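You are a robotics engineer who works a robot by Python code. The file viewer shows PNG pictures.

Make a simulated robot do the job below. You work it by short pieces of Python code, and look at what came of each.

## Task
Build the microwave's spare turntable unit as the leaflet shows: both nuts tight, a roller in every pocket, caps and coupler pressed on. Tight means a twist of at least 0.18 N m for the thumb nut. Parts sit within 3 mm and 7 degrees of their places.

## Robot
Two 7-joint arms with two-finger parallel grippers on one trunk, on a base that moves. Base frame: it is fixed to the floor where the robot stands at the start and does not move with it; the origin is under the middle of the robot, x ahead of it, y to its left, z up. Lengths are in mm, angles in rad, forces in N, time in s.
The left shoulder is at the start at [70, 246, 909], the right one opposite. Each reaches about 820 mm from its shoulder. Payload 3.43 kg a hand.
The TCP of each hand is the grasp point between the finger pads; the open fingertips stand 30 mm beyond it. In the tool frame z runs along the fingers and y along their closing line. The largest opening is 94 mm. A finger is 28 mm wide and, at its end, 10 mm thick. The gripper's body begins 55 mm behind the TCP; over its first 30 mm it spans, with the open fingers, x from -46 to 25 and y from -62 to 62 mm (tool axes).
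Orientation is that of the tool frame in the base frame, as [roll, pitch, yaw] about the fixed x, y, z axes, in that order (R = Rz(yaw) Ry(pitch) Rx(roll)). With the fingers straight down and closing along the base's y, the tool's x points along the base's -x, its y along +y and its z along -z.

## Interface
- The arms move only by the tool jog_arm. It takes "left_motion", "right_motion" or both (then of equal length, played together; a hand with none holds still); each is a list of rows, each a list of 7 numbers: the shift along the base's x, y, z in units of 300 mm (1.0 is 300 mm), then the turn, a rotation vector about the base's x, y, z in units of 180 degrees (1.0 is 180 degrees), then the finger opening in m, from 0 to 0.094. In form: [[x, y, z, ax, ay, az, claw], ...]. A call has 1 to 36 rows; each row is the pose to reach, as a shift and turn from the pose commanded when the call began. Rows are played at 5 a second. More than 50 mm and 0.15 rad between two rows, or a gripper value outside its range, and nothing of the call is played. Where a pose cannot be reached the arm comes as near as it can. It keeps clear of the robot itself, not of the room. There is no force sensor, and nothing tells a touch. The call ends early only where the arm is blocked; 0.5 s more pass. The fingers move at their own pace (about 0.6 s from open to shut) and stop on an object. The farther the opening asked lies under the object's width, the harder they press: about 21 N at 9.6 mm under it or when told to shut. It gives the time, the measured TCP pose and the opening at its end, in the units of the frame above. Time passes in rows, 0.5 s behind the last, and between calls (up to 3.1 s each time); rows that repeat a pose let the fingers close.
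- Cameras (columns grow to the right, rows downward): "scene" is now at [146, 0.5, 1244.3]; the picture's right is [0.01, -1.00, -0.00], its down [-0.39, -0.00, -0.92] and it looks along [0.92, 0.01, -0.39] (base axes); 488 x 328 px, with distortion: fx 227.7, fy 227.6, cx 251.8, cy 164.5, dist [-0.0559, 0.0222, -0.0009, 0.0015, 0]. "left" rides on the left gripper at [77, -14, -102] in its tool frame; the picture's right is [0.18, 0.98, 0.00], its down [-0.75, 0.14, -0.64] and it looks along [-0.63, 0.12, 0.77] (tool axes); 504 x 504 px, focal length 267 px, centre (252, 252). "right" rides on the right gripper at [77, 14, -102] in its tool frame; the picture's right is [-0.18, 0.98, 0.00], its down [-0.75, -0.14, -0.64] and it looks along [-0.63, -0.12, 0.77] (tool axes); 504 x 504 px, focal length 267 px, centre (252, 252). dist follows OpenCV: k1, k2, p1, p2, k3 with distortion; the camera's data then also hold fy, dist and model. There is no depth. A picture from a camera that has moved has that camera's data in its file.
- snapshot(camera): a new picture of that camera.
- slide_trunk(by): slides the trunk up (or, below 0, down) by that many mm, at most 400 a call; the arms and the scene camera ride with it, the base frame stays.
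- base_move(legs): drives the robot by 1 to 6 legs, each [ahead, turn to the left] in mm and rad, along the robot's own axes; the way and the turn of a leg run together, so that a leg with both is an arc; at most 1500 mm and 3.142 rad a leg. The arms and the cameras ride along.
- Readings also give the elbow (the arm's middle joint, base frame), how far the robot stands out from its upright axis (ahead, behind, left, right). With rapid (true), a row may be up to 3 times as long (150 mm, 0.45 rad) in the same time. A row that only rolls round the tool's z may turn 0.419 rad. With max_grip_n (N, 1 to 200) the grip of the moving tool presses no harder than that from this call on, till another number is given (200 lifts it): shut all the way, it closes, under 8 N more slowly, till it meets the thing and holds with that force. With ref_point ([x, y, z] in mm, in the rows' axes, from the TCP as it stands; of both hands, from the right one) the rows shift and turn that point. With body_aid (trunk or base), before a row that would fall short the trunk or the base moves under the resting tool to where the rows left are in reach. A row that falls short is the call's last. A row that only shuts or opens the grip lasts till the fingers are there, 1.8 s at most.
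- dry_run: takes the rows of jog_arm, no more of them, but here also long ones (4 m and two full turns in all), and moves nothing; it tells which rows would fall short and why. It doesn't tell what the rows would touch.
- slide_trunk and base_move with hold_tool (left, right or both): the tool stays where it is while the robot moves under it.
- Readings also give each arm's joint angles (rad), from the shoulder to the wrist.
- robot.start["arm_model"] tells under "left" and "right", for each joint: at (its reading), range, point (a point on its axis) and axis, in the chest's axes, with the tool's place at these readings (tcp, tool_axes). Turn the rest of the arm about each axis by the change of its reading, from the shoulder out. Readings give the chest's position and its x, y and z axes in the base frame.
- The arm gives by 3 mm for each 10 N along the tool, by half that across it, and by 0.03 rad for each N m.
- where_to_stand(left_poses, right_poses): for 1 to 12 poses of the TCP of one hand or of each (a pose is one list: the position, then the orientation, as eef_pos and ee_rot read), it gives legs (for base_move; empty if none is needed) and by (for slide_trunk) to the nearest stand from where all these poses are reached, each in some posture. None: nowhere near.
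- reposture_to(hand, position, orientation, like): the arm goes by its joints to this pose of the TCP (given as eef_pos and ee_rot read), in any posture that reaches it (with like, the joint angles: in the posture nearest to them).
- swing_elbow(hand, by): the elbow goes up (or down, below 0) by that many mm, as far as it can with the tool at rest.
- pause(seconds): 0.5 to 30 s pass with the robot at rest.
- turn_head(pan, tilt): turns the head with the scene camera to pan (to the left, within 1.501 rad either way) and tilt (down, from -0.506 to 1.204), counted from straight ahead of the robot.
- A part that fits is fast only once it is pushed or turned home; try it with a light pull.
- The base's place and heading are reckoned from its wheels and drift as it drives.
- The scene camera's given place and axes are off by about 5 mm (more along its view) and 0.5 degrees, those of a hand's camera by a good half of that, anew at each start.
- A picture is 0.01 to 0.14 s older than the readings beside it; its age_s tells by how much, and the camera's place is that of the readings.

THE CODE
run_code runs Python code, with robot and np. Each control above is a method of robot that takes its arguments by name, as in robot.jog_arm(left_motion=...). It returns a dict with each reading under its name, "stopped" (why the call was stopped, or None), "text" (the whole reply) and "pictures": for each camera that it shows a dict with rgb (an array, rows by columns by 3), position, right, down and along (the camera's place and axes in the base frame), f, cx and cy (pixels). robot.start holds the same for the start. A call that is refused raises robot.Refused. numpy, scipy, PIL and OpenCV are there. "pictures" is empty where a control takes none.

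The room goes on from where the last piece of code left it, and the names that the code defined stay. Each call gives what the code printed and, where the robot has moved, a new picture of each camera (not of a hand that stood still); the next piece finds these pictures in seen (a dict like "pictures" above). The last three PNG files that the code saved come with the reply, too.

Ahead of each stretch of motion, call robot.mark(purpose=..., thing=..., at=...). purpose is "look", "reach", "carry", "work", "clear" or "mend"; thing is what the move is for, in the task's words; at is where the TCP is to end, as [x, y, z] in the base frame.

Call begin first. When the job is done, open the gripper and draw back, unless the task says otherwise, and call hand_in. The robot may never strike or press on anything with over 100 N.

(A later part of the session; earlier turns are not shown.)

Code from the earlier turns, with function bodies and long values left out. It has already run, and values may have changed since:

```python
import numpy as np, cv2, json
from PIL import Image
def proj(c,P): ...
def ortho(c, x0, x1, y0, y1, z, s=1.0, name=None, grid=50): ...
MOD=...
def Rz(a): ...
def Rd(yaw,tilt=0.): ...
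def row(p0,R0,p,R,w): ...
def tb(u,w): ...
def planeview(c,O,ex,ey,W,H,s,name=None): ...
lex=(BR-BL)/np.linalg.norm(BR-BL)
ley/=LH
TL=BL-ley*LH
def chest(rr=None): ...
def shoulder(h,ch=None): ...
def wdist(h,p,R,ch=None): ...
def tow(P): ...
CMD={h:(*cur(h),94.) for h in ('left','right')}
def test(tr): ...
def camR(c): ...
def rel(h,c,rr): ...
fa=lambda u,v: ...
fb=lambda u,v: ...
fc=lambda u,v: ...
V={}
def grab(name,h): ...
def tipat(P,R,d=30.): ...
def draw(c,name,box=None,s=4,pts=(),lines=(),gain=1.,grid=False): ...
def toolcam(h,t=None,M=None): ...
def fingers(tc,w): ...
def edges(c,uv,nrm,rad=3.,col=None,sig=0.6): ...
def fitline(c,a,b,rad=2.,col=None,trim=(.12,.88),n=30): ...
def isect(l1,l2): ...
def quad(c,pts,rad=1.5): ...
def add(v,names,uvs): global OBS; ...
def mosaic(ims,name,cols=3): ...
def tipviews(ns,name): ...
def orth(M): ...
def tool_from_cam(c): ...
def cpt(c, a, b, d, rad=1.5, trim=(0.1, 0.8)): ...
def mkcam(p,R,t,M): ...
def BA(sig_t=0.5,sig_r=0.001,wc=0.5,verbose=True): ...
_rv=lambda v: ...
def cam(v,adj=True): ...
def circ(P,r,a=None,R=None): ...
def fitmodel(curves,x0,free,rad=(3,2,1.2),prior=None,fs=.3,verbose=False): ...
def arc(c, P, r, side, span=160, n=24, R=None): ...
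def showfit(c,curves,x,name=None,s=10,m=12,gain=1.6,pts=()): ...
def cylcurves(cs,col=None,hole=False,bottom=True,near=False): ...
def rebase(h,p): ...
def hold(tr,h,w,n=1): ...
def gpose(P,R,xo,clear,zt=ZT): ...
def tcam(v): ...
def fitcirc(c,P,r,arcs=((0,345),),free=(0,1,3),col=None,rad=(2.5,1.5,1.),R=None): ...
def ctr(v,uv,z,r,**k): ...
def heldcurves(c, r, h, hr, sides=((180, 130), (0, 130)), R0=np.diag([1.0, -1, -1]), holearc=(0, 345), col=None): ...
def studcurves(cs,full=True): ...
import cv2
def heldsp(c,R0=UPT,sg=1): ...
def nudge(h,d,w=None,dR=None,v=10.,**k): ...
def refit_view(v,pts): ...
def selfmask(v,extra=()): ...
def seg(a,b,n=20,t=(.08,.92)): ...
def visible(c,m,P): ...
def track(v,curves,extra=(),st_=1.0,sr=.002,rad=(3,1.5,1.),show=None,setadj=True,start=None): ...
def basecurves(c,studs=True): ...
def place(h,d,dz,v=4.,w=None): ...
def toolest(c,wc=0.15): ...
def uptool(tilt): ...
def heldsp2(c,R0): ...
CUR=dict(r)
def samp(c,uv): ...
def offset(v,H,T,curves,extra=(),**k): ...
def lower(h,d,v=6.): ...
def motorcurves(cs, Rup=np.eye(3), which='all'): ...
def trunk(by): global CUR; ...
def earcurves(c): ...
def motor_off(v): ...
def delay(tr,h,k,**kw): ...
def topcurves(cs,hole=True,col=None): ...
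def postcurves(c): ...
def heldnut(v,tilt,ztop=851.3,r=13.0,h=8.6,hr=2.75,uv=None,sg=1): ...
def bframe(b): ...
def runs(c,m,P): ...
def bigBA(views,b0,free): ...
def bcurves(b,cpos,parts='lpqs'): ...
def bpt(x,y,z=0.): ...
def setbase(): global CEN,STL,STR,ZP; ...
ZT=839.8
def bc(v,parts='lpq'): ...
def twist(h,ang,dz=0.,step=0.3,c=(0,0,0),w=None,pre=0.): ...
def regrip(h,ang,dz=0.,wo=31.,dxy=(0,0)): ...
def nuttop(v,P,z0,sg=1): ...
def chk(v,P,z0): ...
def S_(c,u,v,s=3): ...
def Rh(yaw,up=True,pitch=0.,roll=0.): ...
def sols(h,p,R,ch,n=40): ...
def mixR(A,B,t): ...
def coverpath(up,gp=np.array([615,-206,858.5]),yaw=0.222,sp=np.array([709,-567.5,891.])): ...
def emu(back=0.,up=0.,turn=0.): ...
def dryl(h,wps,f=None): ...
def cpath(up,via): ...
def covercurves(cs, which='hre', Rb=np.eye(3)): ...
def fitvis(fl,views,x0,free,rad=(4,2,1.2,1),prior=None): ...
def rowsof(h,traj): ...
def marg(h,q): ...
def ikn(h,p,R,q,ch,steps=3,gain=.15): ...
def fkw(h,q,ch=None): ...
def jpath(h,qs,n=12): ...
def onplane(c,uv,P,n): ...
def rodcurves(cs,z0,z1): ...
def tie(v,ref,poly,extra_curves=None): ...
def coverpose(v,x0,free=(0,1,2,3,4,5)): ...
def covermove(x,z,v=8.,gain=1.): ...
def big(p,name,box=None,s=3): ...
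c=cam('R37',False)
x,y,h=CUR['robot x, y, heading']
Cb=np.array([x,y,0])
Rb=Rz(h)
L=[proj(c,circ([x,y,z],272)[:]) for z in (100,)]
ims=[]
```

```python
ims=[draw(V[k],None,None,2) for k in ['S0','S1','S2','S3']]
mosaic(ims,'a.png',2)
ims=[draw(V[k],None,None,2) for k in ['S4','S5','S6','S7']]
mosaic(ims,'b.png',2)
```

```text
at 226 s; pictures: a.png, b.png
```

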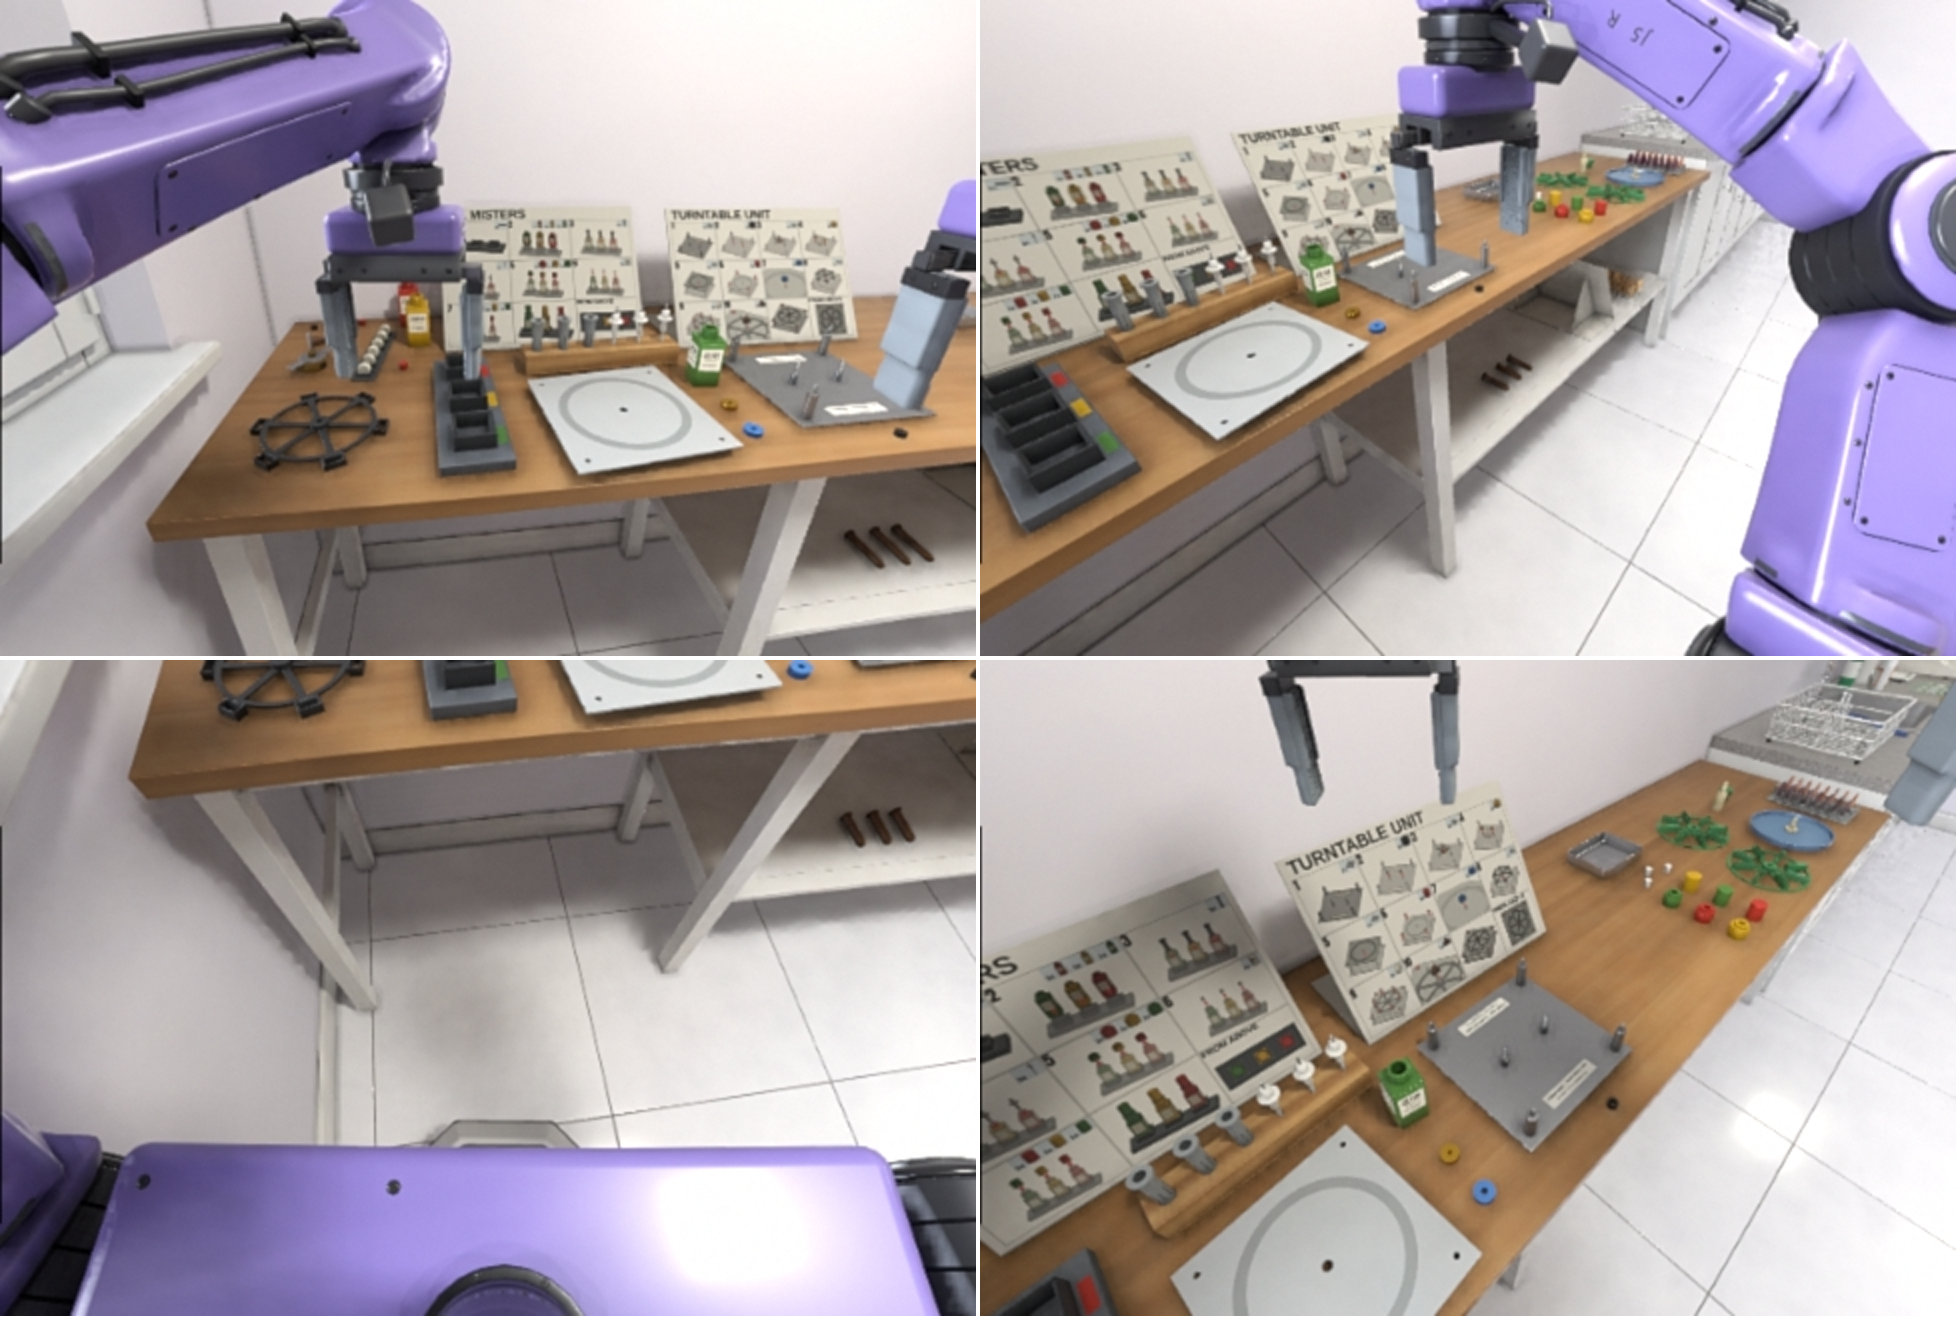

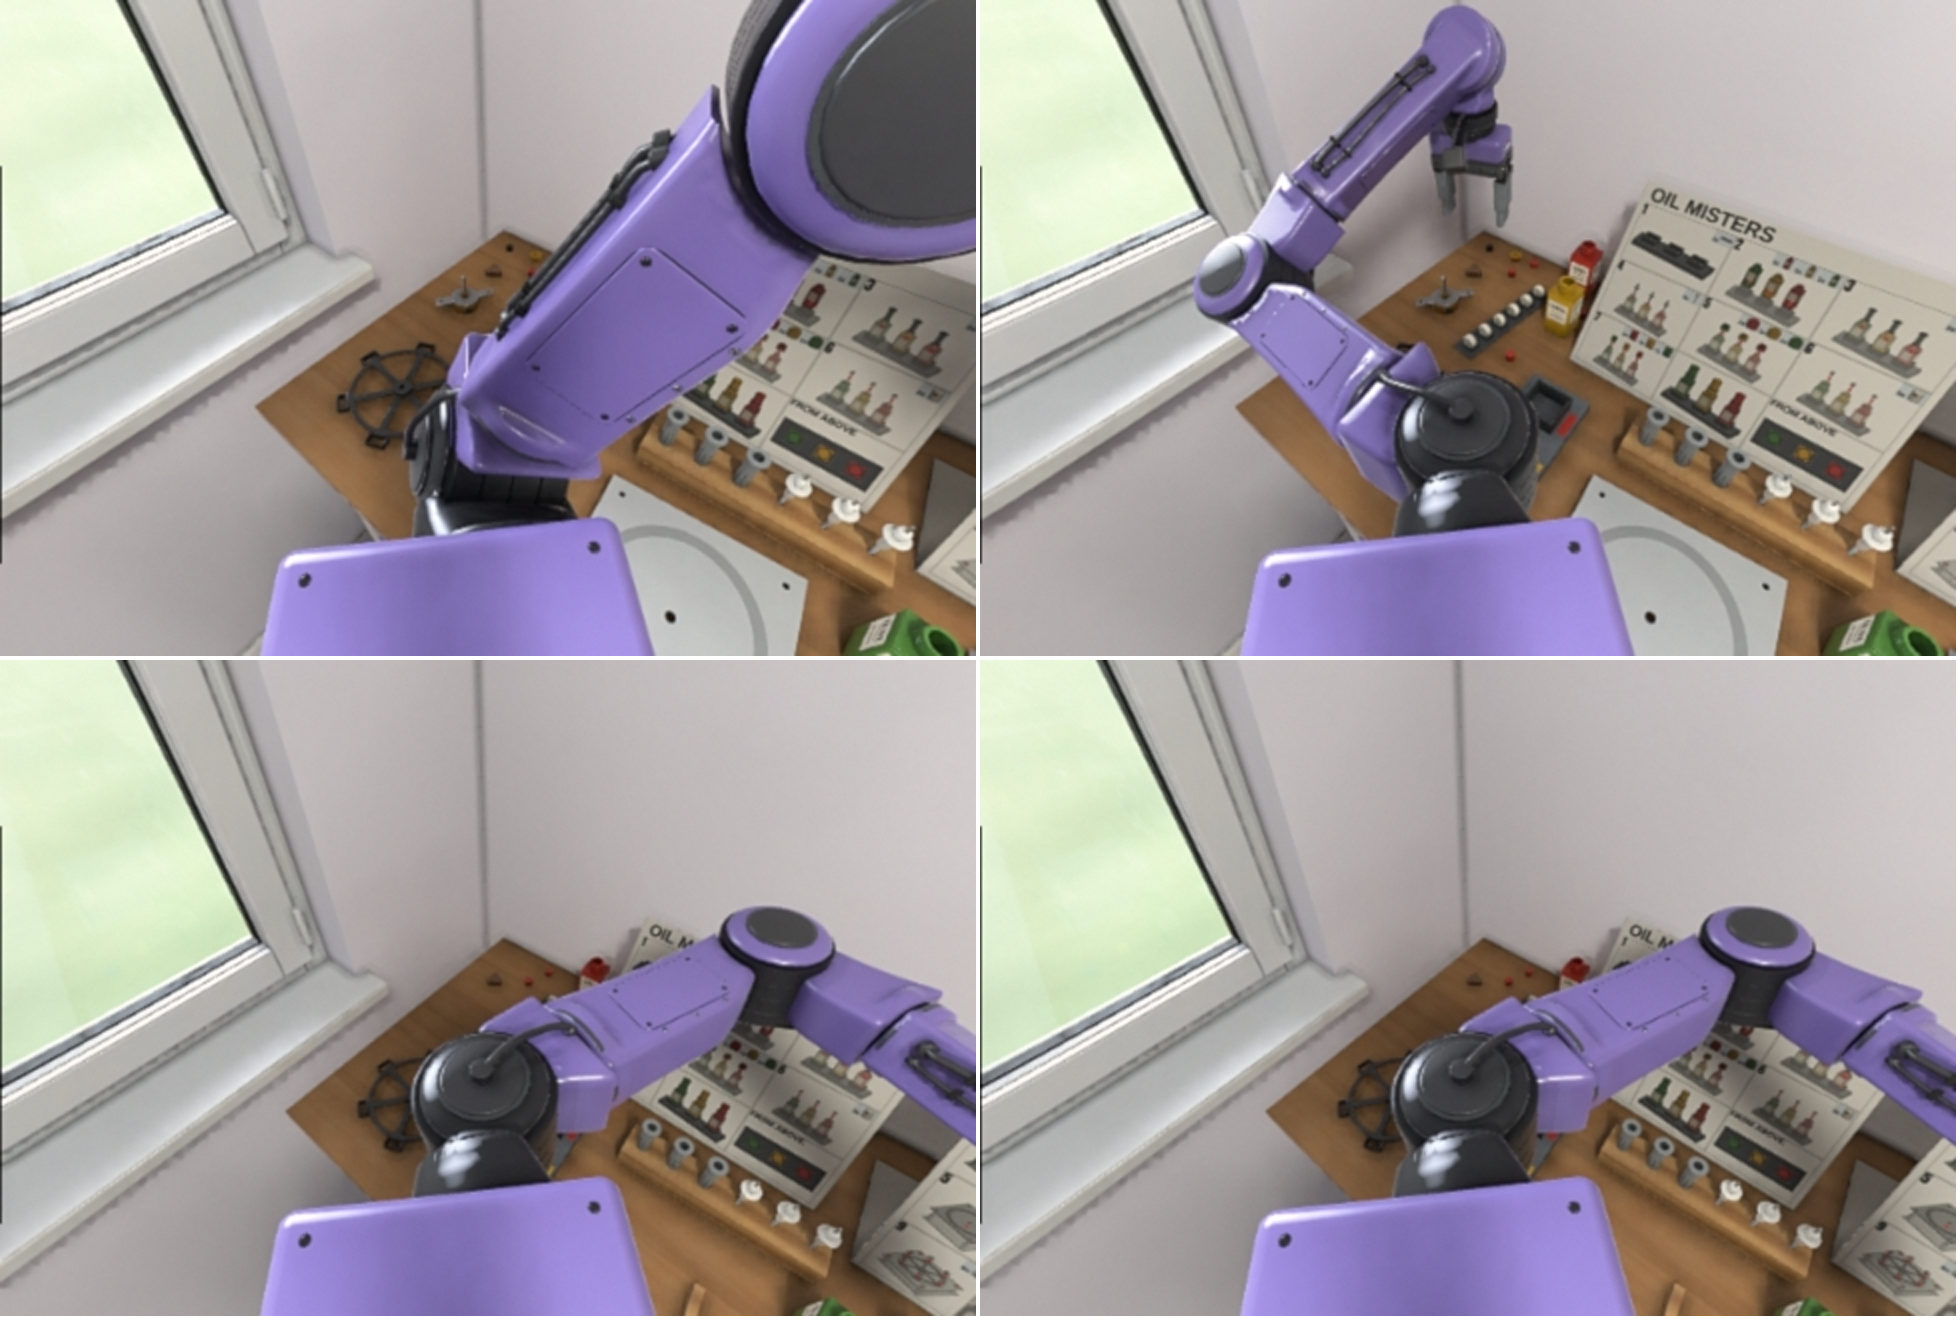

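```python
print(MOD['left']['rng'].round(2).tolist())
print(CUR['robot x, y, heading'],CUR['chest position'],[ (k,CUR[k]) for k in CUR if 'stand' in k or 'out' in k])
def stand(ahead,turn,z):
    x,y,h=CUR['robot x, y, heading'];cp,cR=chest();C=np.array([x,y,0.])
    C2=C+ahead*np.array([np.cos(h+turn/2),np.sin(h+turn/2),0]);A=Rz(turn)
    cp2=C2+A@(cp-C);cp2[2]=z
    return C2,(cp2,A@cR)
POST={'FL':(725.6,-464.3),'FR':(752,-662.7),'BL':(924,-438),'BR':(950.3,-636.4)}
for ahead,turn in ((0,0),(60,-.14),(70,-.1),(80,-.1),(90,-.05),(100,0),(80,-.2)):
  for z in (1256,1170):
    C2,ch=stand(ahead,turn,z);S=shoulder('left',ch);o={}
    for n,P,zt in [('c1',(901,195),ZT),('c2',(1061,344.3),ZT),('c3',(1115,332.4),ZT),('cp',(1012,402),ZT)]+[(k,v,900) for k,v in POST.items()]:
        yaw=np.arctan2(P[1]-S[1],P[0]-S[0]);yaw=0.3 if n=='c3' else yaw
        R=Rd(yaw,.22);p=gpose(P,R,0,2,zt);o[n]=int(wdist('left',p,R,ch))
    for a in range(6):
        an=.132+np.pi/2+a*np.pi/3;P=(838.9+92*np.cos(an),-549.8+92*np.sin(an));R=Rd(0,0);o['p%d'%a]=int(wdist('left',[*P,935],R,ch))
    print(ahead,turn,z,'C',C2[:2].round(),'u',round(tow(C2)[0]),'leg',round(np.hypot(696-C2[0],-467-C2[1])),'S',S[:2].round(),o)
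```

```text
[[-1.15, 2.97], [-0.4, 2.57], [-2.57, 2.57], [0.03, 2.51], [-2.86, 2.86], [-2.86, 2.86], [-3.0, 3.0]]
[426.8, -160.4, -0.647] [427.8, -161.3, 1255.8] [("right joints allow a turn about the tool's z of", [1.396, -5.061]), ('stands out', [534.0, 272.0, 418.0, 567.0])]
0 0 1256 C [ 427. -160.] u -166 leg 408 S [632.  -7.] {'c1': 348, 'c2': 543, 'c3': 579, 'cp': 546, 'FL': 440, 'FR': 633, 'BL': 491, 'BR': 671, 'p0': 508, 'p1': 538, 'p2': 627, 'p3': 683, 'p4': 660, 'p5': 576}
0 0 1170 C [ 427. -160.] u -166 leg 408 S [632.  -7.] {'c1': 308, 'c2': 518, 'c3': 555, 'cp': 521, 'FL': 421, 'FR': 620, 'BL': 475, 'BR': 659, 'p0': 493, 'p1': 524, 'p2': 615, 'p3': 672, 'p4': 649, 'p5': 563}
60 -0.14 1256 C [ 472. -200.] u -127 leg 349 S [697. -77.] {'c1': 351, 'c2': 545, 'c3': 577, 'cp': 560, 'FL': 367, 'FR': 557, 'BL': 402, 'BR': 582, 'p0': 424, 'p1': 460, 'p2': 549, 'p3': 599, 'p4': 572, 'p5': 487}
60 -0.14 1170 C [ 472. -200.] u -127 leg 349 S [697. -77.] {'c1': 311, 'c2': 520, 'c3': 553, 'cp': 536, 'FL': 344, 'FR': 543, 'BL': 382, 'BR': 568, 'p0': 406, 'p1': 444, 'p2': 535, 'p3': 586, 'p4': 558, 'p5': 471}
70 -0.1 1256 C [ 480. -205.] u -119 leg 339 S [700. -73.] {'c1': 347, 'c2': 540, 'c3': 572, 'cp': 556, 'FL': 369, 'FR': 560, 'BL': 403, 'BR': 584, 'p0': 426, 'p1': 463, 'p2': 552, 'p3': 601, 'p4': 573, 'p5': 488}
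70 -0.1 1170 C [ 480. -205.] u -119 leg 339 S [700. -73.] {'c1': 307, 'c2': 515, 'c3': 549, 'cp': 531, 'FL': 347, 'FR': 546, 'BL': 383, 'BR': 570, 'p0': 408, 'p1': 447, 'p2': 538, 'p3': 589, 'p4': 560, 'p5': 472}
80 -0.1 1256 C [ 488. -212.] u -112 leg 329 S [708. -80.] {'c1': 348, 'c2': 540, 'c3': 572, 'cp': 557, 'FL': 363, 'FR': 553, 'BL': 394, 'BR': 575, 'p0': 418, 'p1': 456, 'p2': 545, 'p3': 594, 'p4': 565, 'p5': 479}
80 -0.1 1170 C [ 488. -212.] u -112 leg 329 S [708. -80.] {'c1': 308, 'c2': 515, 'c3': 548, 'cp': 533, 'FL': 340, 'FR': 539, 'BL': 373, 'BR': 561, 'p0': 399, 'p1': 439, 'p2': 531, 'p3': 581, 'p4': 551, 'p5': 463}
90 -0.05 1256 C [ 497. -216.] u -104 leg 320 S [710. -73.] {'c1': 343, 'c2': 534, 'c3': 566, 'cp': 551, 'FL': 369, 'FR': 559, 'BL': 398, 'BR': 580, 'p0': 423, 'p1': 462, 'p2': 551, 'p3': 599, 'p4': 569, 'p5': 484}
90 -0.05 1170 C [ 497. -216.] u -104 leg 320 S [710. -73.] {'c1': 302, 'c2': 509, 'c3': 542, 'cp': 526, 'FL': 346, 'FR': 545, 'BL': 378, 'BR': 566, 'p0': 404, 'p1': 445, 'p2': 537, 'p3': 586, 'p4': 556, 'p5': 468}
100 0 1256 C [ 507. -221.] u -95 leg 311 S [712. -67.] {'c1': 338, 'c2': 529, 'c3': 560, 'cp': 545, 'FL': 374, 'FR': 565, 'BL': 402, 'BR': 585, 'p0': 428, 'p1': 468, 'p2': 556, 'p3': 604, 'p4': 574, 'p5': 488}
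100 0 1170 C [ 507. -221.] u -95 leg 311 S [712. -67.] {'c1': 296, 'c2': 503, 'c3': 536, 'cp': 520, 'FL': 352, 'FR': 551, 'BL': 382, 'BR': 571, 'p0': 410, 'p1': 451, 'p2': 543, 'p3': 592, 'p4': 561, 'p5': 473}
80 -0.2 1256 C [ 485. -215.] u -116 leg 329 S [ 717. -105.] {'c1': 361, 'c2': 553, 'c3': 584, 'cp': 573, 'FL': 339, 'FR': 528, 'BL': 369, 'BR': 549, 'p0': 392, 'p1': 431, 'p2': 519, 'p3': 567, 'p4': 538, 'p5': 453}
80 -0.2 1170 C [ 485. -215.] u -116 leg 329 S [ 717. -105.] {'c1': 323, 'c2': 529, 'c3': 561, 'cp': 549, 'FL': 315, 'FR': 513, 'BL': 347, 'BR': 534, 'p0': 372, 'p1': 413, 'p2': 505, 'p3': 554, 'p4': 524, 'p5': 436}
at 226 s; pictures: none, as the robot has not moved
```

```python
def best(P,n=4):
    o=[]
    for k,v in V.items():
        if v['hand']=='scene':continue
        c=cam(k);m=selfmask(k);Q=np.array([P],float)
        if visible(c,m,Q)[0]: o.append((round(np.linalg.norm(Q[0]-c['position'])),k,proj(c,Q)[0].round()))
    return sorted(o,key=lambda t:t[0])[:n]
for n,P in dict(ring=(711,291,850),roll=(870,262,860),roll6=(1050,283,860),coup=(1012,402,850),cap1=(901,195,850),hid=(1090,170,845)).items(): print(n,best(P,6))
```

```text
Traceback (most recent call last):
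  File "code109", line 9, in <module>
    for n,P in dict(ring=(711,291,850),roll=(870,262,860),roll6=(1050,283,860),coup=(1012,402,850),cap1=(901,195,850),hid=(1090,170,845)).items(): print(n,best(P,6))
                                                                                                                                                           ~~~~^^^^^
  File "code109", line 7, in best
    if visible(c,m,Q)[0]: o.append((round(np.linalg.norm(Q[0]-c['position'])),k,proj(c,Q)[0].round()))
       ~~~~~~~^^^^^^^
  File "code33", line 15, in visible
    ok=(z>30)&(i[:,0]>3)&(i[:,1]>3)&(i[:,0]<500)&(i[:,1]<500)
               ~^^^^^
IndexError: too many indices for array: array is 1-dimensional, but 2 were indexed
at 226 s; pictures: none, as the robot has not moved
```

```python
def best(P,n=4):
    o=[]
    for k,v in V.items():
        if v['hand']=='scene':continue
        c=cam(k);m=selfmask(k);Q=np.array([P,P],float)
        if visible(c,m,Q)[0]: o.append((round(np.linalg.norm(Q[0]-c['position'])),k,proj(c,Q)[0].round().tolist()))
    return sorted(o,key=lambda t:t[0])[:n]
for n,P in dict(ring=(711,291,850),roll=(870,262,860),roll6=(1050,283,860),coup=(1012,402,850),cap1=(901,195,850),hid=(1090,170,845)).items(): print(n,best(P,6))
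```

```text
ring []
roll [(175, 'L18', [32.0, 217.0]), (233, 'L17', [97.0, 162.0]), (297, 'L24', [366.0, 10.0]), (300, 'L6', [298.0, 61.0]), (324, 'L2', [263.0, 30.0])]
roll6 []
coup [(120, 'L23', [452.0, 37.0]), (146, 'L22', [417.0, 21.0]), (181, 'L3', [280.0, 18.0]), (388, 'L24', [398.0, 199.0]), (393, 'L6', [322.0, 225.0]), (408, 'L2', [278.0, 200.0])]
cap1 [(288, 'L17', [61.0, 214.0]), (295, 'L24', [272.0, 27.0]), (309, 'L6', [218.0, 55.0]), (340, 'L2', [185.0, 8.0])]
hid [(391, 'L6', [146.0, 198.0]), (425, 'L2', [105.0, 148.0]), (738, 'R41', [279.0, 189.0])]
at 226 s; pictures: none, as the robot has not moved
```

```python
mosaic([draw(V['L18'],None,(0,100,200,330),4,gain=1.3),draw(V['L17'],None,(0,60,220,290),4,gain=1.3),draw(V['L23'],None,(380,0,504,120),7,gain=1.3),draw(V['L6'],None,(100,0,400,300),3,gain=1.3)],'a.png',2)
mosaic([ortho(V['S0'],590,840,170,420,848,3.5),ortho(V['S4'],590,840,170,420,848,3.5)],'b.png',2)
k,_,_=best((1080,-640,930),1)[0][1],0,0
print(best((1075,-620,900),8))
```

```text
[(320, 'L19', [493.0, 365.0]), (455, 'R43', [247.0, 7.0]), (455, 'R44', [239.0, 8.0]), (479, 'L44', [372.0, 235.0]), (479, 'L46', [372.0, 235.0]), (479, 'L47', [372.0, 235.0]), (479, 'L48', [372.0, 235.0]), (479, 'L51', [373.0, 235.0])]
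at 226 s; pictures: a.png, b.png
```

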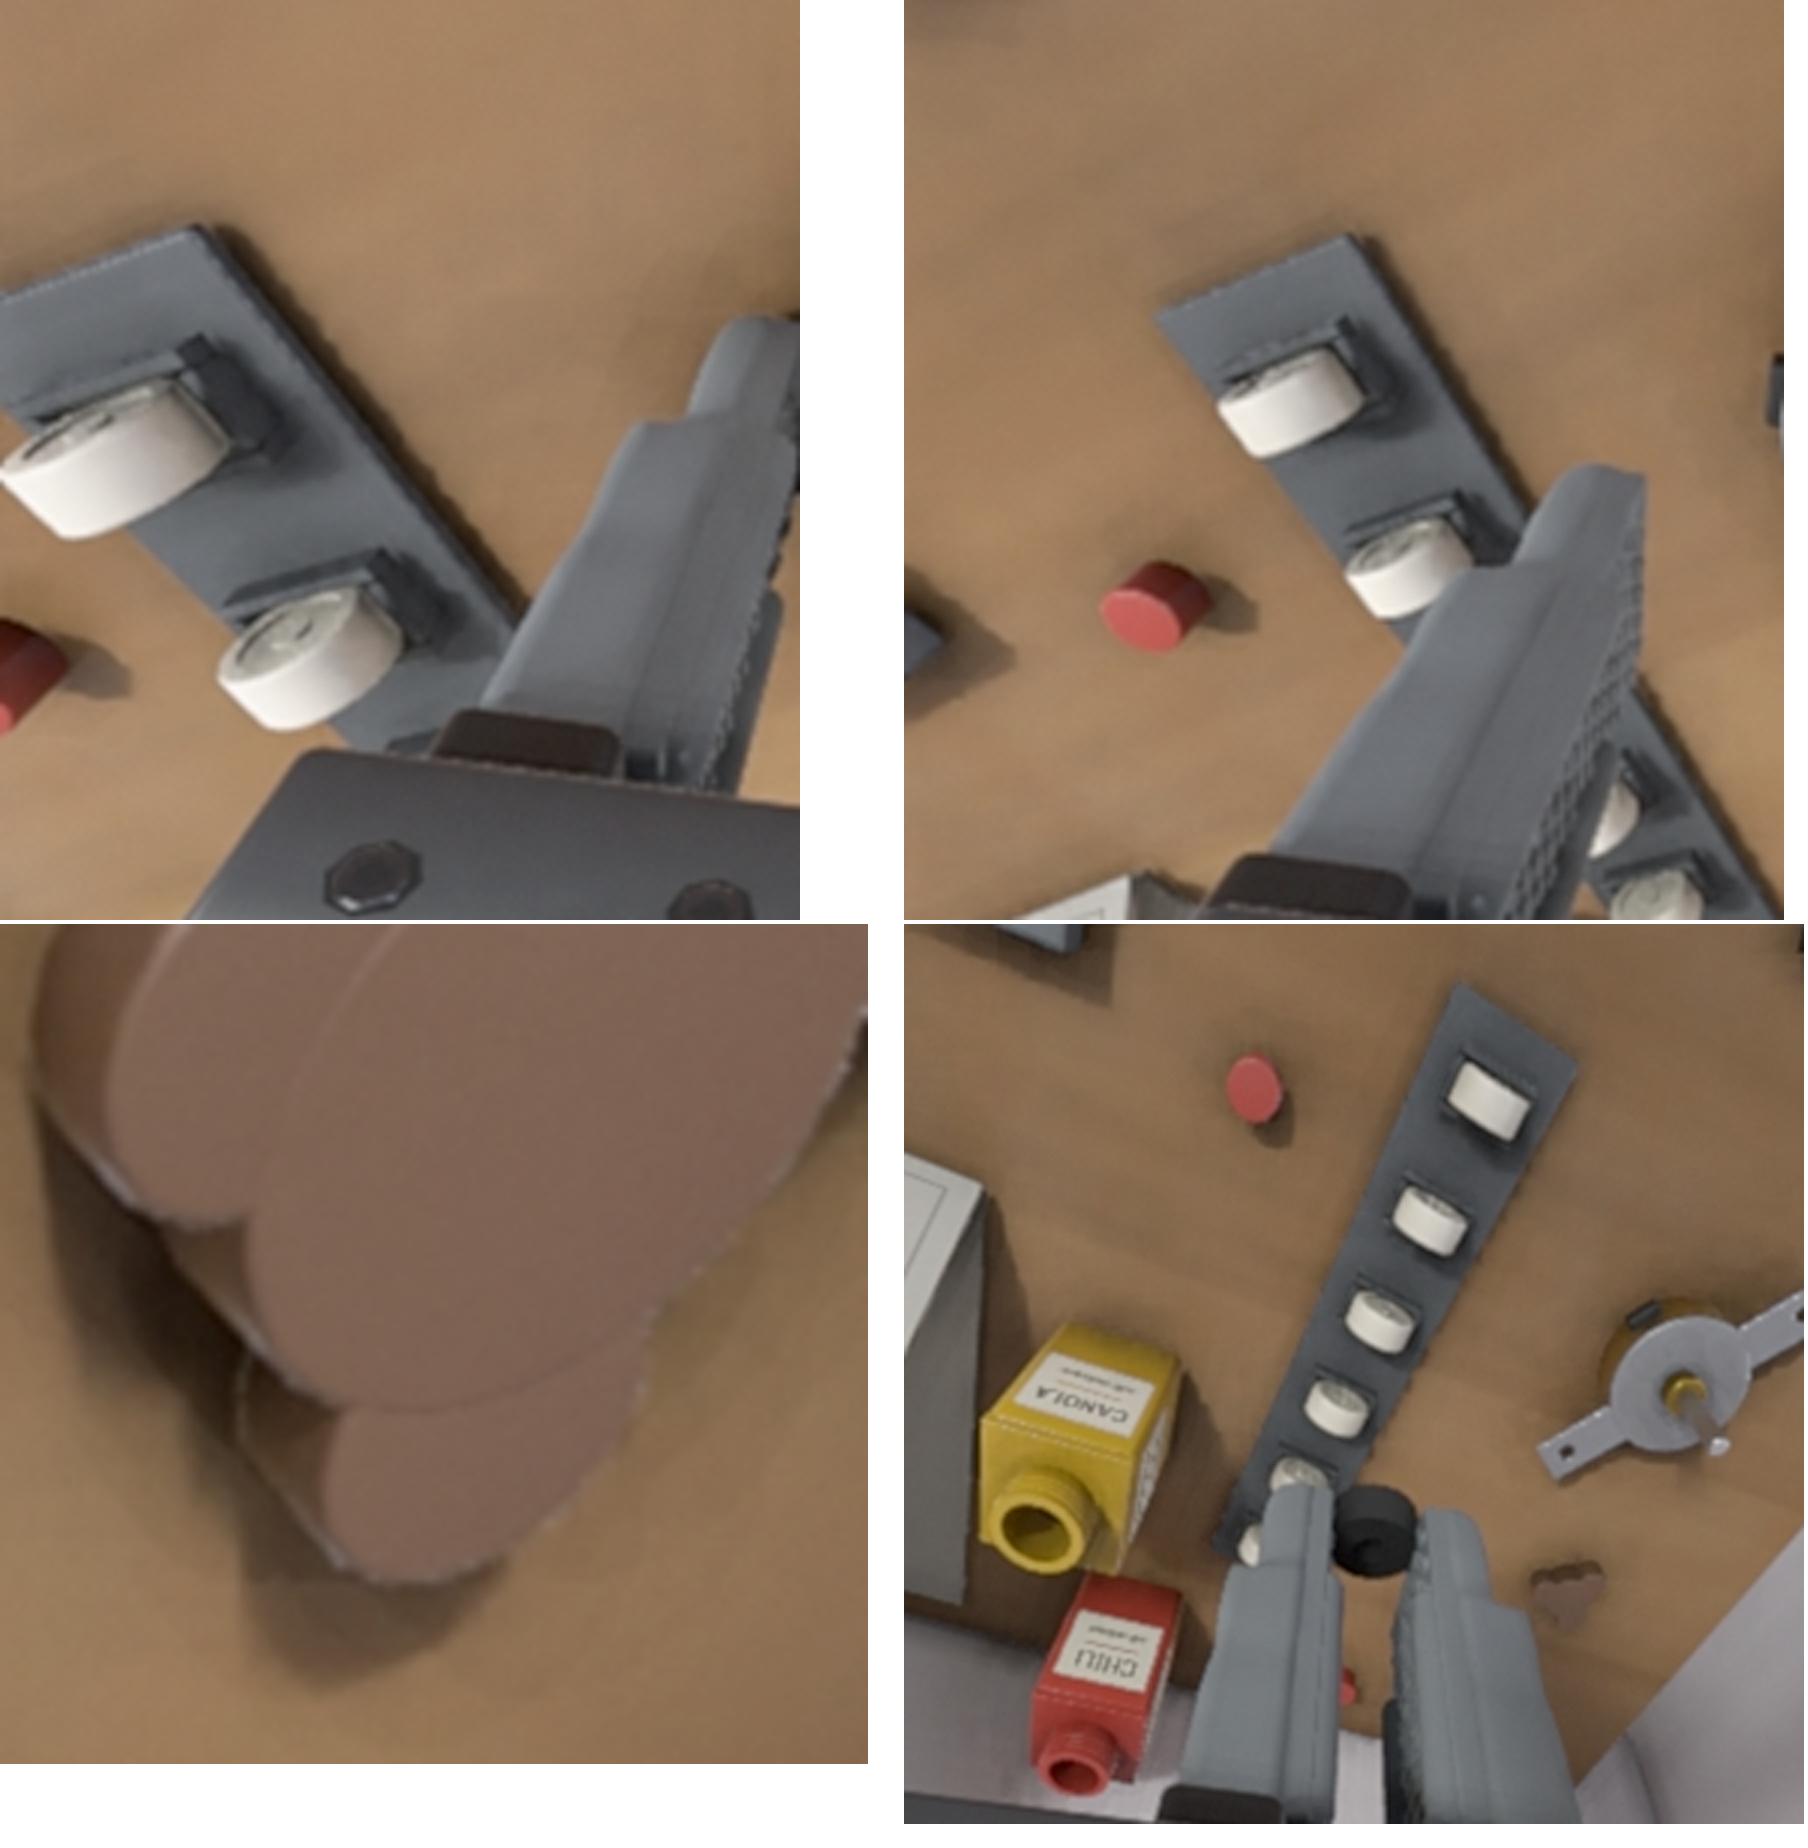

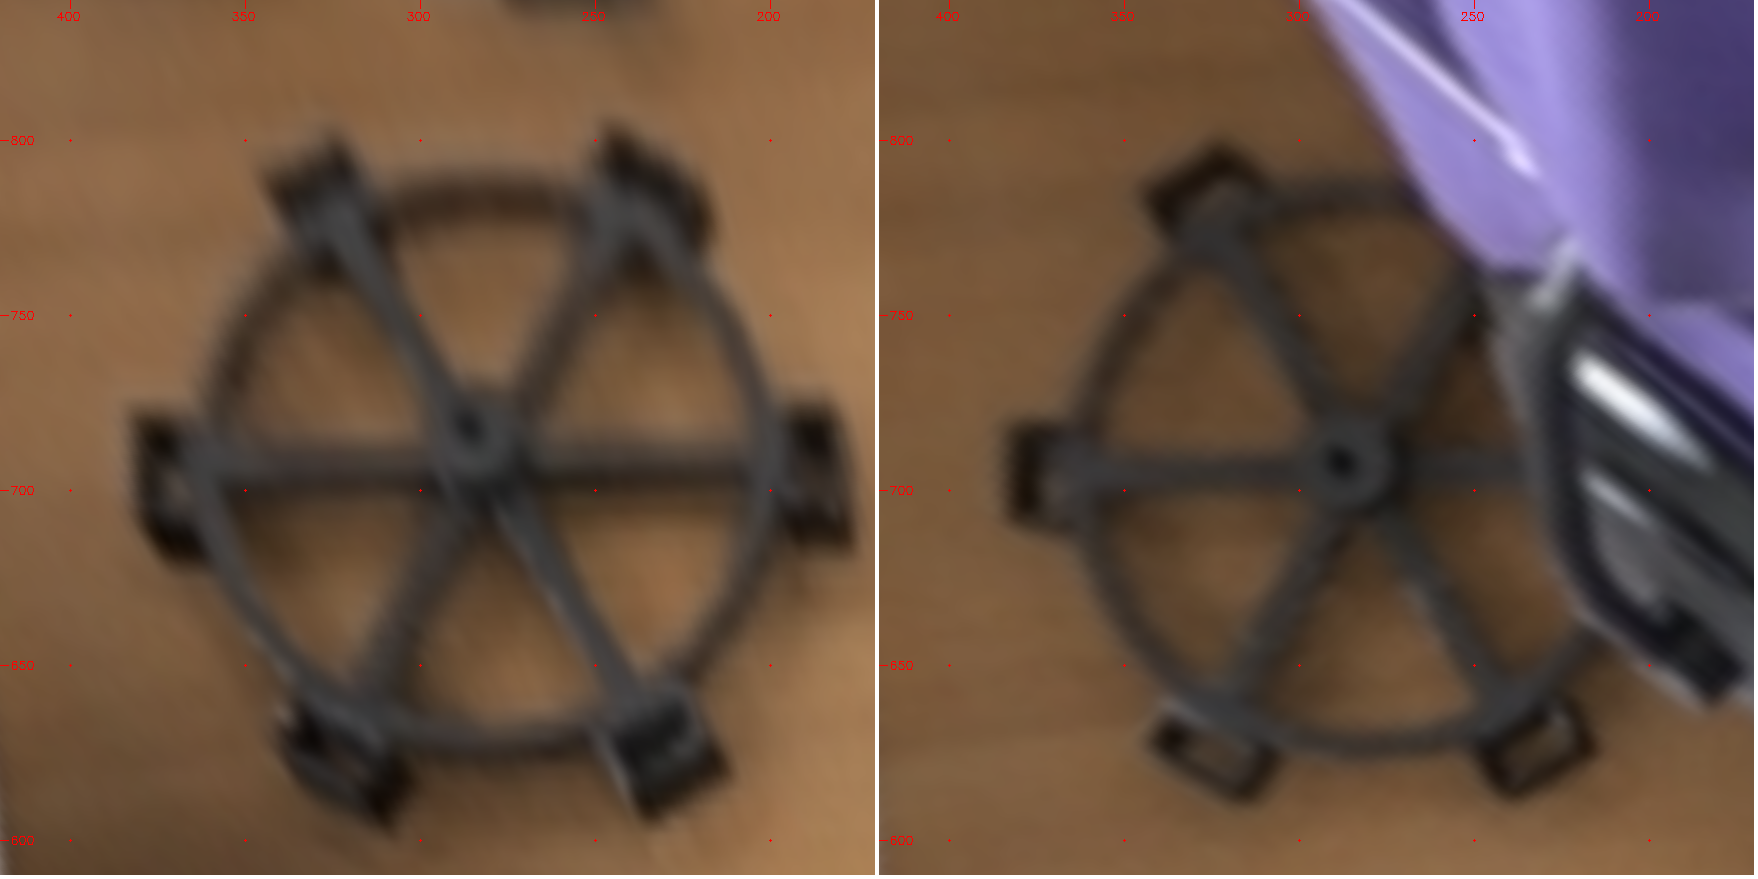

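```python
def emu2(ahead,turn,z):
    C2,(cp2,R2)=stand(ahead,turn,z);cp,cR=chest();A=cR@R2.T
    return lambda p,R:(cp+A@(np.array(p,float)-cp2),A@R)
SH=np.array([838.9,-549.8])
def pock(a): an=.132+np.pi/2+a*np.pi/3;return SH+92*np.array([np.cos(an),np.sin(an)])
def via(y0,y1):  # from assembly to parts
    return [((900,-290,1050),Rd(y0*.7+y1*.3)),((940,-30,1055),Rd(y0*.4+y1*.6))]
jobs={}
def pk(P,yaw,t,zt,y0): R=Rd(yaw,t);p=gpose(P,R,0,2,zt);return via(y0,yaw)+[(np.r_[p[:2]*.7+np.array([940,-30])*.3,1040],R),(p+[0,0,100],R),(p,R)]
def pl(P,yaw,t,zt): R=Rd(yaw,t);p=gpose(P,R,0,2,zt);return [(p+[0,0,90],R),(p,R)]
jobs['c1']=pk((901,195),.6,.2,ZT,-1);jobs['c2']=pk((1061,344),.5,.2,ZT,-1);jobs['c3']=pk((1115,332),.2,.22,ZT,-1);jobs['cp']=pk((1012,402),.7,.1,ZT,-1)
jobs['ring1.05']=pk((711,291),1.05,0,ZT+8,-.9);jobs['ring0']=pk((711,291),0,0,ZT+8,-.9)
jobs['r1']=pk((865,262),1.68,0,ZT+15,0);jobs['r6']=pk((1050,283),1.68,0,ZT+15,0)
jobs['r1-']=pk((865,262),-1.46,0,ZT+15,-.9);jobs['r6-']=pk((1050,283),-1.46,0,ZT+15,-.9)
for k,P in POST.items(): jobs[k]=pl(P,-1.2,.2,897)
for a,y in ((0,.132),(1,1.179),(2,-.915),(3,.132),(4,1.179),(4,-1.962),(5,-.915)): jobs['p%d %.1f'%(a,y)]=pl(pock(a),y,0,911)
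for st in ((70,-.12,1256),(90,-.05,1240),(80,-.1,1200)):
    f=emu2(*st);print(st)
    for k,w in jobs.items(): print('  ',k,dryl('left',w,f)[:170])
```

```text
(70, -0.12, 1256)
   c1 left hand would fall short: row 2, 3, 4, 5 (row 2: joint 4 at its end (1 is at the shoulder); short by 187.0 mm and 0.332 rad
   c2 left hand would fall short: row 2, 3, 4 (row 2: joint 4 at its end (1 is at the shoulder); short by 187.0 mm and 0.314 rad
   c3 left hand would fall short: row 2, 3 (row 2: joint 4 at its end (1 is at the shoulder); short by 187.0 mm and 0.262 rad
   cp left hand would fall short: row 2, 3, 4 (row 2: joint 4 at its end (1 is at the shoulder); short by 187.0 mm and 0.367 rad
   ring1.05 left hand would fall short: row 2, 3, 4, 5 (row 2: joint 4 at its end (1 is at the shoulder); short by 192.0 mm and 0.419 rad
   ring0 left hand would fall short: row 2, 3, 4, 5 (row 2: joint 4 at its end (1 is at the shoulder); short by 187.0 mm and 0.192 rad
   r1 left hand would fall short: row 2, 3, 4, 5 (row 2: joint 4 at its end (1 is at the shoulder); short by 191.0 mm and 0.367 rad
   r6 left hand would fall short: row 2, 3, 4, 5 (row 2: joint 4 at its end (1 is at the shoulder); short by 191.0 mm and 0.367 rad
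   r1- left hand would fall short: row 2, 3, 4, 5 (row 2: joint 4 at its end (1 is at the shoulder); short by 187.0 mm and 0.105 rad
   r6- left hand would fall short: row 2, 3 (row 2: joint 4 at its end (1 is at the shoulder); short by 187.0 mm and 0.105 rad
   FL every row is in reach
   FR every row is in reach
   BL every row is in reach
   BR every row is in reach
   p0 0.1 every row is in reach
   p1 1.2 left hand would fall short: row 1, 2 (row 1: the arm would meet the robot's body; short by 4.0 mm and 0.087 rad
   p2 -0.9 every row is in reach
   p3 0.1 every row is in reach
   p4 1.2 every row is in reach
   p4 -2.0 every row is in reach
   p5 -0.9 every row is in reach
(90, -0.05, 1240)
   c1 left hand would fall short: row 2, 3, 4, 5 (row 2: joint 4 at its end (1 is at the shoulder); short by 198.0 mm and 0.349 rad
   c2 left hand would fall short: row 2, 3, 4, 5 (row 2: joint 4 at its end (1 is at the shoulder); short by 198.0 mm and 0.332 rad
   c3 left hand would fall short: row 2, 3, 4 (row 2: joint 4 at its end (1 is at the shoulder); short by 198.0 mm and 0.279 rad
   cp left hand would fall short: row 2, 3, 4, 5 (row 2: joint 4 at its end (1 is at the shoulder); short by 198.0 mm and 0.384 rad
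   ring1.05 left hand would fall short: row 2, 3, 4, 5 (row 2: joint 4 at its end (1 is at the shoulder); short by 198.0 mm and 0.436 rad
   ring0 left hand would fall short: row 2, 3, 4, 5 (row 2: joint 4 at its end (1 is at the shoulder); short by 198.0 mm and 0.192 rad
   r1 left hand would fall short: row 2, 3, 4, 5 (row 2: joint 4 at its end (1 is at the shoulder); short by 199.0 mm and 0.367 rad
   r6 left hand would fall short: row 2, 3, 4, 5 (row 2: joint 4 at its end (1 is at the shoulder); short by 199.0 mm and 0.367 rad
   r1- left hand would fall short: row 2, 3, 4, 5 (row 2: joint 4 at its end (1 is at the shoulder); short by 203.0 mm and 0.122 rad
   r6- left hand would fall short: row 2, 3, 4 (row 2: joint 4 at its end (1 is at the shoulder); short by 203.0 mm and 0.122 rad
   FL every row is in reach
   FR every row is in reach
   BL every row is in reach
   BR every row is in reach
   p0 0.1 every row is in reach
   p1 1.2 left hand would fall short: row 1, 2 (row 1: the arm would meet the robot's body; short by 10.0 mm and 0.175 rad
   p2 -0.9 every row is in reach
   p3 0.1 every row is in reach
   p4 1.2 every row is in reach
   p4 -2.0 every row is in reach
   p5 -0.9 every row is in reach
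(80, -0.1, 1200)
   c1 left hand would fall short: row 2, 3, 4, 5 (row 2: joint 4 at its end (1 is at the shoulder); short by 195.0 mm and 0.349 rad
   c2 left hand would fall short: row 2, 3, 4, 5 (row 2: joint 4 at its end (1 is at the shoulder); short by 195.0 mm and 0.332 rad
   c3 left hand would fall short: row 2, 3 (row 2: joint 4 at its end (1 is at the shoulder); short by 195.0 mm and 0.279 rad
   cp left hand would fall short: row 2, 3, 4, 5 (row 2: joint 4 at its end (1 is at the shoulder); short by 195.0 mm and 0.384 rad
   ring1.05 left hand would fall short: row 2, 3, 4, 5 (row 2: joint 4 at its end (1 is at the shoulder); short by 198.0 mm and 0.436 rad
   ring0 left hand would fall short: row 2, 3, 4, 5 (row 2: joint 4 at its end (1 is at the shoulder); short by 194.0 mm and 0.192 rad
   r1 left hand would fall short: row 2, 3, 4, 5 (row 2: joint 1, 4, 7 at its end (1 is at the shoulder); short by 196.0 mm and 0.367 rad
   r6 left hand would fall short: row 2, 3, 4, 5 (row 2: joint 1, 4, 7 at its end (1 is at the shoulder); short by 196.0 mm and 0.367 rad
   r1- left hand would fall short: row 2, 3, 4, 5 (row 2: joint 4 at its end (1 is at the shoulder); short by 196.0 mm and 0.122 rad
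   r6- left hand would fall short: row 2, 3, 4 (row 2: joint 4 at its end (1 is at the shoulder); short by 196.0 mm and 0.122 rad
   FL every row is in reach
   FR every row is in reach
   BL every row is in reach
   BR every row is in reach
   p0 0.1 every row is in reach
   p1 1.2 left hand would fall short: row 2 (row 2: the arm would meet the robot's body; short by 88.0 mm and 0.0 rad
   p2 -0.9 every row is in reach
   p3 0.1 every row is in reach
   p4 1.2 every row is in reach
   p4 -2.0 every row is in reach
   p5 -0.9 every row is in reach
at 226 s; pictures: scene
```

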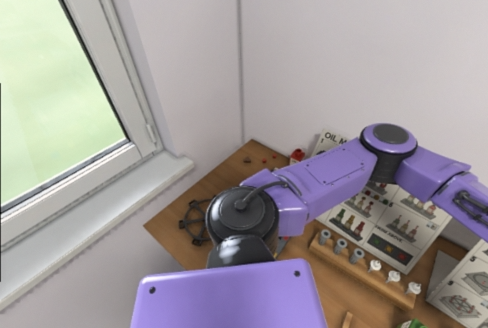

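```python
def via(y0,y1):
    return [((930,-300,1050),Rd(y0*.75+y1*.25)),((995,-130,1055),Rd(y0*.5+y1*.5)),((985,50,1055),Rd(y0*.25+y1*.75))]
def pk(P,yaw,t,zt,y0): R=Rd(yaw,t);p=gpose(P,R,0,2,zt);return via(y0,yaw)+[(np.r_[p[:2]*.6+np.array([960,200])*.4,1040],R),(p+[0,0,100],R),(p,R)]
jobs={}
jobs['c1']=pk((901,195),.6,.2,ZT,-1);jobs['c2']=pk((1061,344),.5,.2,ZT,-1);jobs['c3']=pk((1115,332),.2,.22,ZT,-1);jobs['cp']=pk((1012,402),.7,.15,ZT,-1)
jobs['ring1.05']=pk((711,291),1.05,0,ZT+8,-.9);jobs['ring0']=pk((711,291),0,0,ZT+8,-.9);jobs['ring2.1']=pk((711,291),2.1,0,ZT+8,-.9)
jobs['r1']=pk((865,262),1.68,0,ZT+15,0);jobs['r6']=pk((1050,283),1.68,0,ZT+15,0)
jobs['r1-']=pk((865,262),-1.46,0,ZT+15,-.9);jobs['r6-']=pk((1050,283),-1.46,0,ZT+15,-.9)
for k in ('FR','BR'): jobs[k]=pl(POST[k],-1.2,.2,897)
jobs['FL']=pl(POST['FL'],-1.2,.2,897)
for a,y in ((0,.132),(1,1.179),(1,-1.962),(2,-.915),(3,.132),(4,1.179),(4,-1.962),(5,-.915)): jobs['p%d %.1f'%(a,y)]=pl(pock(a),y,0,911)
for st in ((70,-.12,1256),(40,-.2,1240),(0,-.35,1230),(50,-.15,1230)):
    f=emu2(*st);print(st,shoulder('left',stand(*st)[1]).round())
    for k,w in jobs.items():
        t=dryl('left',w,f)
        if 'every' not in t: print('  ',k,t[28:170])
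```

```text
(70, -0.12, 1256) [ 702.  -78. 1256.]
   ring2.1 row 4, 5, 6 (row 4: joint 1, 7 at its end (1 is at the shoulder); short by 114.0 mm and 2.321 rad
   r1 row 4, 5, 6 (row 4: joint 1, 7 at its end (1 is at the shoulder); short by 88.0 mm and 2.478 rad
   r6 row 4, 5, 6 (row 4: joint 1, 7 at its end (1 is at the shoulder); short by 78.0 mm and 2.251 rad
   r1- row 6 (row 6: joint 1, 7 at its end (1 is at the shoulder); short by 86.0 mm and 0.0 rad
   p1 1.2 row 1, 2 (row 1: the arm would meet the robot's body; short by 4.0 mm and 0.087 rad
(40, -0.2, 1240) [ 688.  -78. 1240.]
   ring2.1 row 4, 5, 6 (row 4: joint 1, 7 at its end (1 is at the shoulder); short by 110.0 mm and 2.251 rad
   r1 row 4, 5, 6 (row 4: joint 1, 7 at its end (1 is at the shoulder); short by 86.0 mm and 2.426 rad
   r6 row 4, 5, 6 (row 4: joint 1, 7 at its end (1 is at the shoulder); short by 76.0 mm and 2.217 rad
   r1- row 6 (row 6: joint 1, 7 at its end (1 is at the shoulder); short by 63.0 mm and 0.0 rad
(0, -0.35, 1230) [ 672.  -87. 1230.]
   ring2.1 row 4, 5, 6 (row 4: joint 1, 7 at its end (1 is at the shoulder); short by 110.0 mm and 2.234 rad
   r1 row 4, 5, 6 (row 4: joint 1, 7 at its end (1 is at the shoulder); short by 86.0 mm and 2.409 rad
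   r6 row 4, 5, 6 (row 4: joint 1, 7 at its end (1 is at the shoulder); short by 77.0 mm and 2.217 rad
   r1- row 6 (row 6: joint 1, 7 at its end (1 is at the shoulder); short by 50.0 mm and 0.017 rad
(50, -0.15, 1230) [ 690.  -72. 1230.]
   ring2.1 row 4, 5, 6 (row 4: joint 1, 7 at its end (1 is at the shoulder); short by 109.0 mm and 2.217 rad
   r1 row 4, 5, 6 (row 4: joint 1, 7 at its end (1 is at the shoulder); short by 85.0 mm and 2.391 rad
   r6 row 4, 5, 6 (row 4: joint 1, 7 at its end (1 is at the shoulder); short by 76.0 mm and 2.199 rad
   r1- row 6 (row 6: joint 1, 7 at its end (1 is at the shoulder); short by 41.0 mm and 0.017 rad
   p1 1.2 row 2 (row 2: the arm would meet the robot's body; short by 68.0 mm and 0.0 rad
at 226 s; pictures: scene
```

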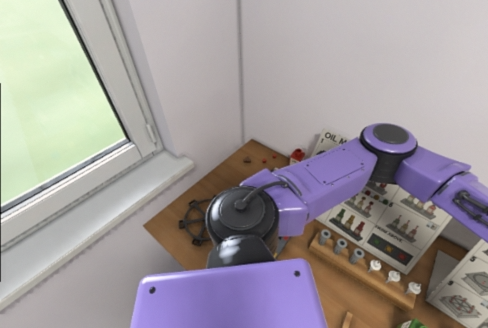

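```python
def dryl(h,wps,f=None):
    p0,R0_,_=CMD[h];rows=[];prev=np.zeros(3)
    for x in wps:
        p,R=(x[0],x[1]) if f is None else f(x[0],x[1]);r_=row(p0,R0_,p,R,30);v=np.array(r_[3:6]);n=np.linalg.norm(v)
        if n>1e-6:
            alt=v*(n-2)/n
            if np.linalg.norm(alt-prev)<np.linalg.norm(v-prev):v=alt
        prev=v;rows.append([*r_[:3],*map(float,v),r_[6]])
    t=robot.dry_run(**{h+'_motion':rows})['text'];return t.split('; another')[0].split('; with body')[0].split('; the last')[0]
def bk(w,tail): return w+w[-2::-1][:len(w)-1]+tail
full={}
full['c3>BL']=jobs['c3']+jobs['c3'][-2::-1]+pl(POST['BL'],-1.0,.22,897)
full['c2>FL']=jobs['c2']+jobs['c2'][-2::-1]+pl(POST['FL'],-1.2,.2,897)
full['c1>BR']=jobs['c1']+jobs['c1'][-2::-1]+pl(POST['BR'],-1.2,.2,897)
full['c1>FR']=jobs['c1']+jobs['c1'][-2::-1]+pl(POST['FR'],-1.2,.2,897)
full['cp']=jobs['cp']+jobs['cp'][-2::-1]+pl(SH,-1.,.15,920)
for y in ('ring0','ring1.05'): full[y]=jobs[y]+jobs[y][-2::-1]+pl(SH,-.915,0,920)
for r_,a,y in (('r1',3,.132),('r1',0,.132),('r6',2,-.915),('r6',5,-.915),('r1',4,1.179),('r1',1,1.179),('r6',1,-1.962)):
    w=jobs[r_];full['%s>p%d %.1f'%(r_,a,y)]=w+w[-2:2:-1]+via(y,1.68)[::-1]+pl(pock(a),y,0,911)
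for st in ((70,-.12,1256),(40,-.2,1240),(0,-.35,1230),(0,-.35,1180)):
    f=emu2(*st);print(st,shoulder('left',stand(*st)[1]).round())
    for k,w in full.items():
        try: t=dryl('left',w,f)
        except robot.Refused as e: t=' '*28+str(e)
        if 'every' not in t: print('  ',k,len(w),t[28:170])
```

```text
(70, -0.12, 1256) [ 702.  -78. 1256.]
   c2>FL 13 row 12 (row 12: the arm would meet the robot's body; short by 42.0 mm and 0.087 rad
   r1>p1 1.2 13 row 12, 13 (row 12: the arm would meet the robot's body; short by 113.0 mm and 0.052 rad
(40, -0.2, 1240) [ 688.  -78. 1240.]
   c2>FL 13 row 13 (row 13: the arm would meet the robot's body; short by 87.0 mm and 0.0 rad
   ring0 13 row 11 (row 11: the arm would meet the robot's body; short by 168.0 mm and 0.209 rad
   r1>p1 1.2 13 row 12 (row 12: the arm would meet the robot's body; short by 46.0 mm and 0.017 rad
(0, -0.35, 1230) [ 672.  -87. 1230.]
   c2>FL 13 row 13 (row 13: the arm would meet the robot's body; short by 57.0 mm and 0.0 rad
   ring0 13 row 11 (row 11: the arm would meet the robot's body; short by 136.0 mm and 0.157 rad
   ring1.05 13 row 11 (row 11: the arm would meet the robot's body; short by 133.0 mm and 0.367 rad
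(0, -0.35, 1180) [ 672.  -87. 1180.]
   c3>BL 13 row 4, 9, 10 (row 4: joint 2, 6 at its end (1 is at the shoulder); short by 202.0 mm and 0.332 rad
   c2>FL 13 row 4, 5, 6, 7, 8, 9 (row 4: joint 2, 6 at its end (1 is at the shoulder); short by 214.0 mm and 0.401 rad
   c1>BR 13 row 4, 5, 6, 7, 8, 9 (row 4: joint 2, 6 at its end (1 is at the shoulder); short by 150.0 mm and 0.436 rad
   c1>FR 13 row 4, 5, 6, 7, 8, 9 (row 4: joint 2, 6 at its end (1 is at the shoulder); short by 150.0 mm and 0.436 rad
   cp 13 row 11 (row 11: the arm would meet the robot's body; short by 183.0 mm and 0.419 rad
   ring0 13 row 4, 5, 6, 7, 8, 9 (row 4: joint 2, 6 at its end (1 is at the shoulder); short by 259.0 mm and 0.227 rad
   ring1.05 13 row 11 (row 11: the arm would meet the robot's body; short by 181.0 mm and 0.489 rad
   r1>p3 0.1 13 row 11 (row 11: the arm would meet the robot's body; short by 146.0 mm and 0.314 rad
   r1>p0 0.1 13 row 11 (row 11: the arm would meet the robot's body; short by 146.0 mm and 0.314 rad
   r1>p4 1.2 13 row 11 (row 11: the arm would meet the robot's body; short by 170.0 mm and 0.105 rad
   r1>p1 1.2 13 row 11 (row 11: the arm would meet the robot's body; short by 170.0 mm and 0.105 rad
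at 226 s; pictures: scene
```

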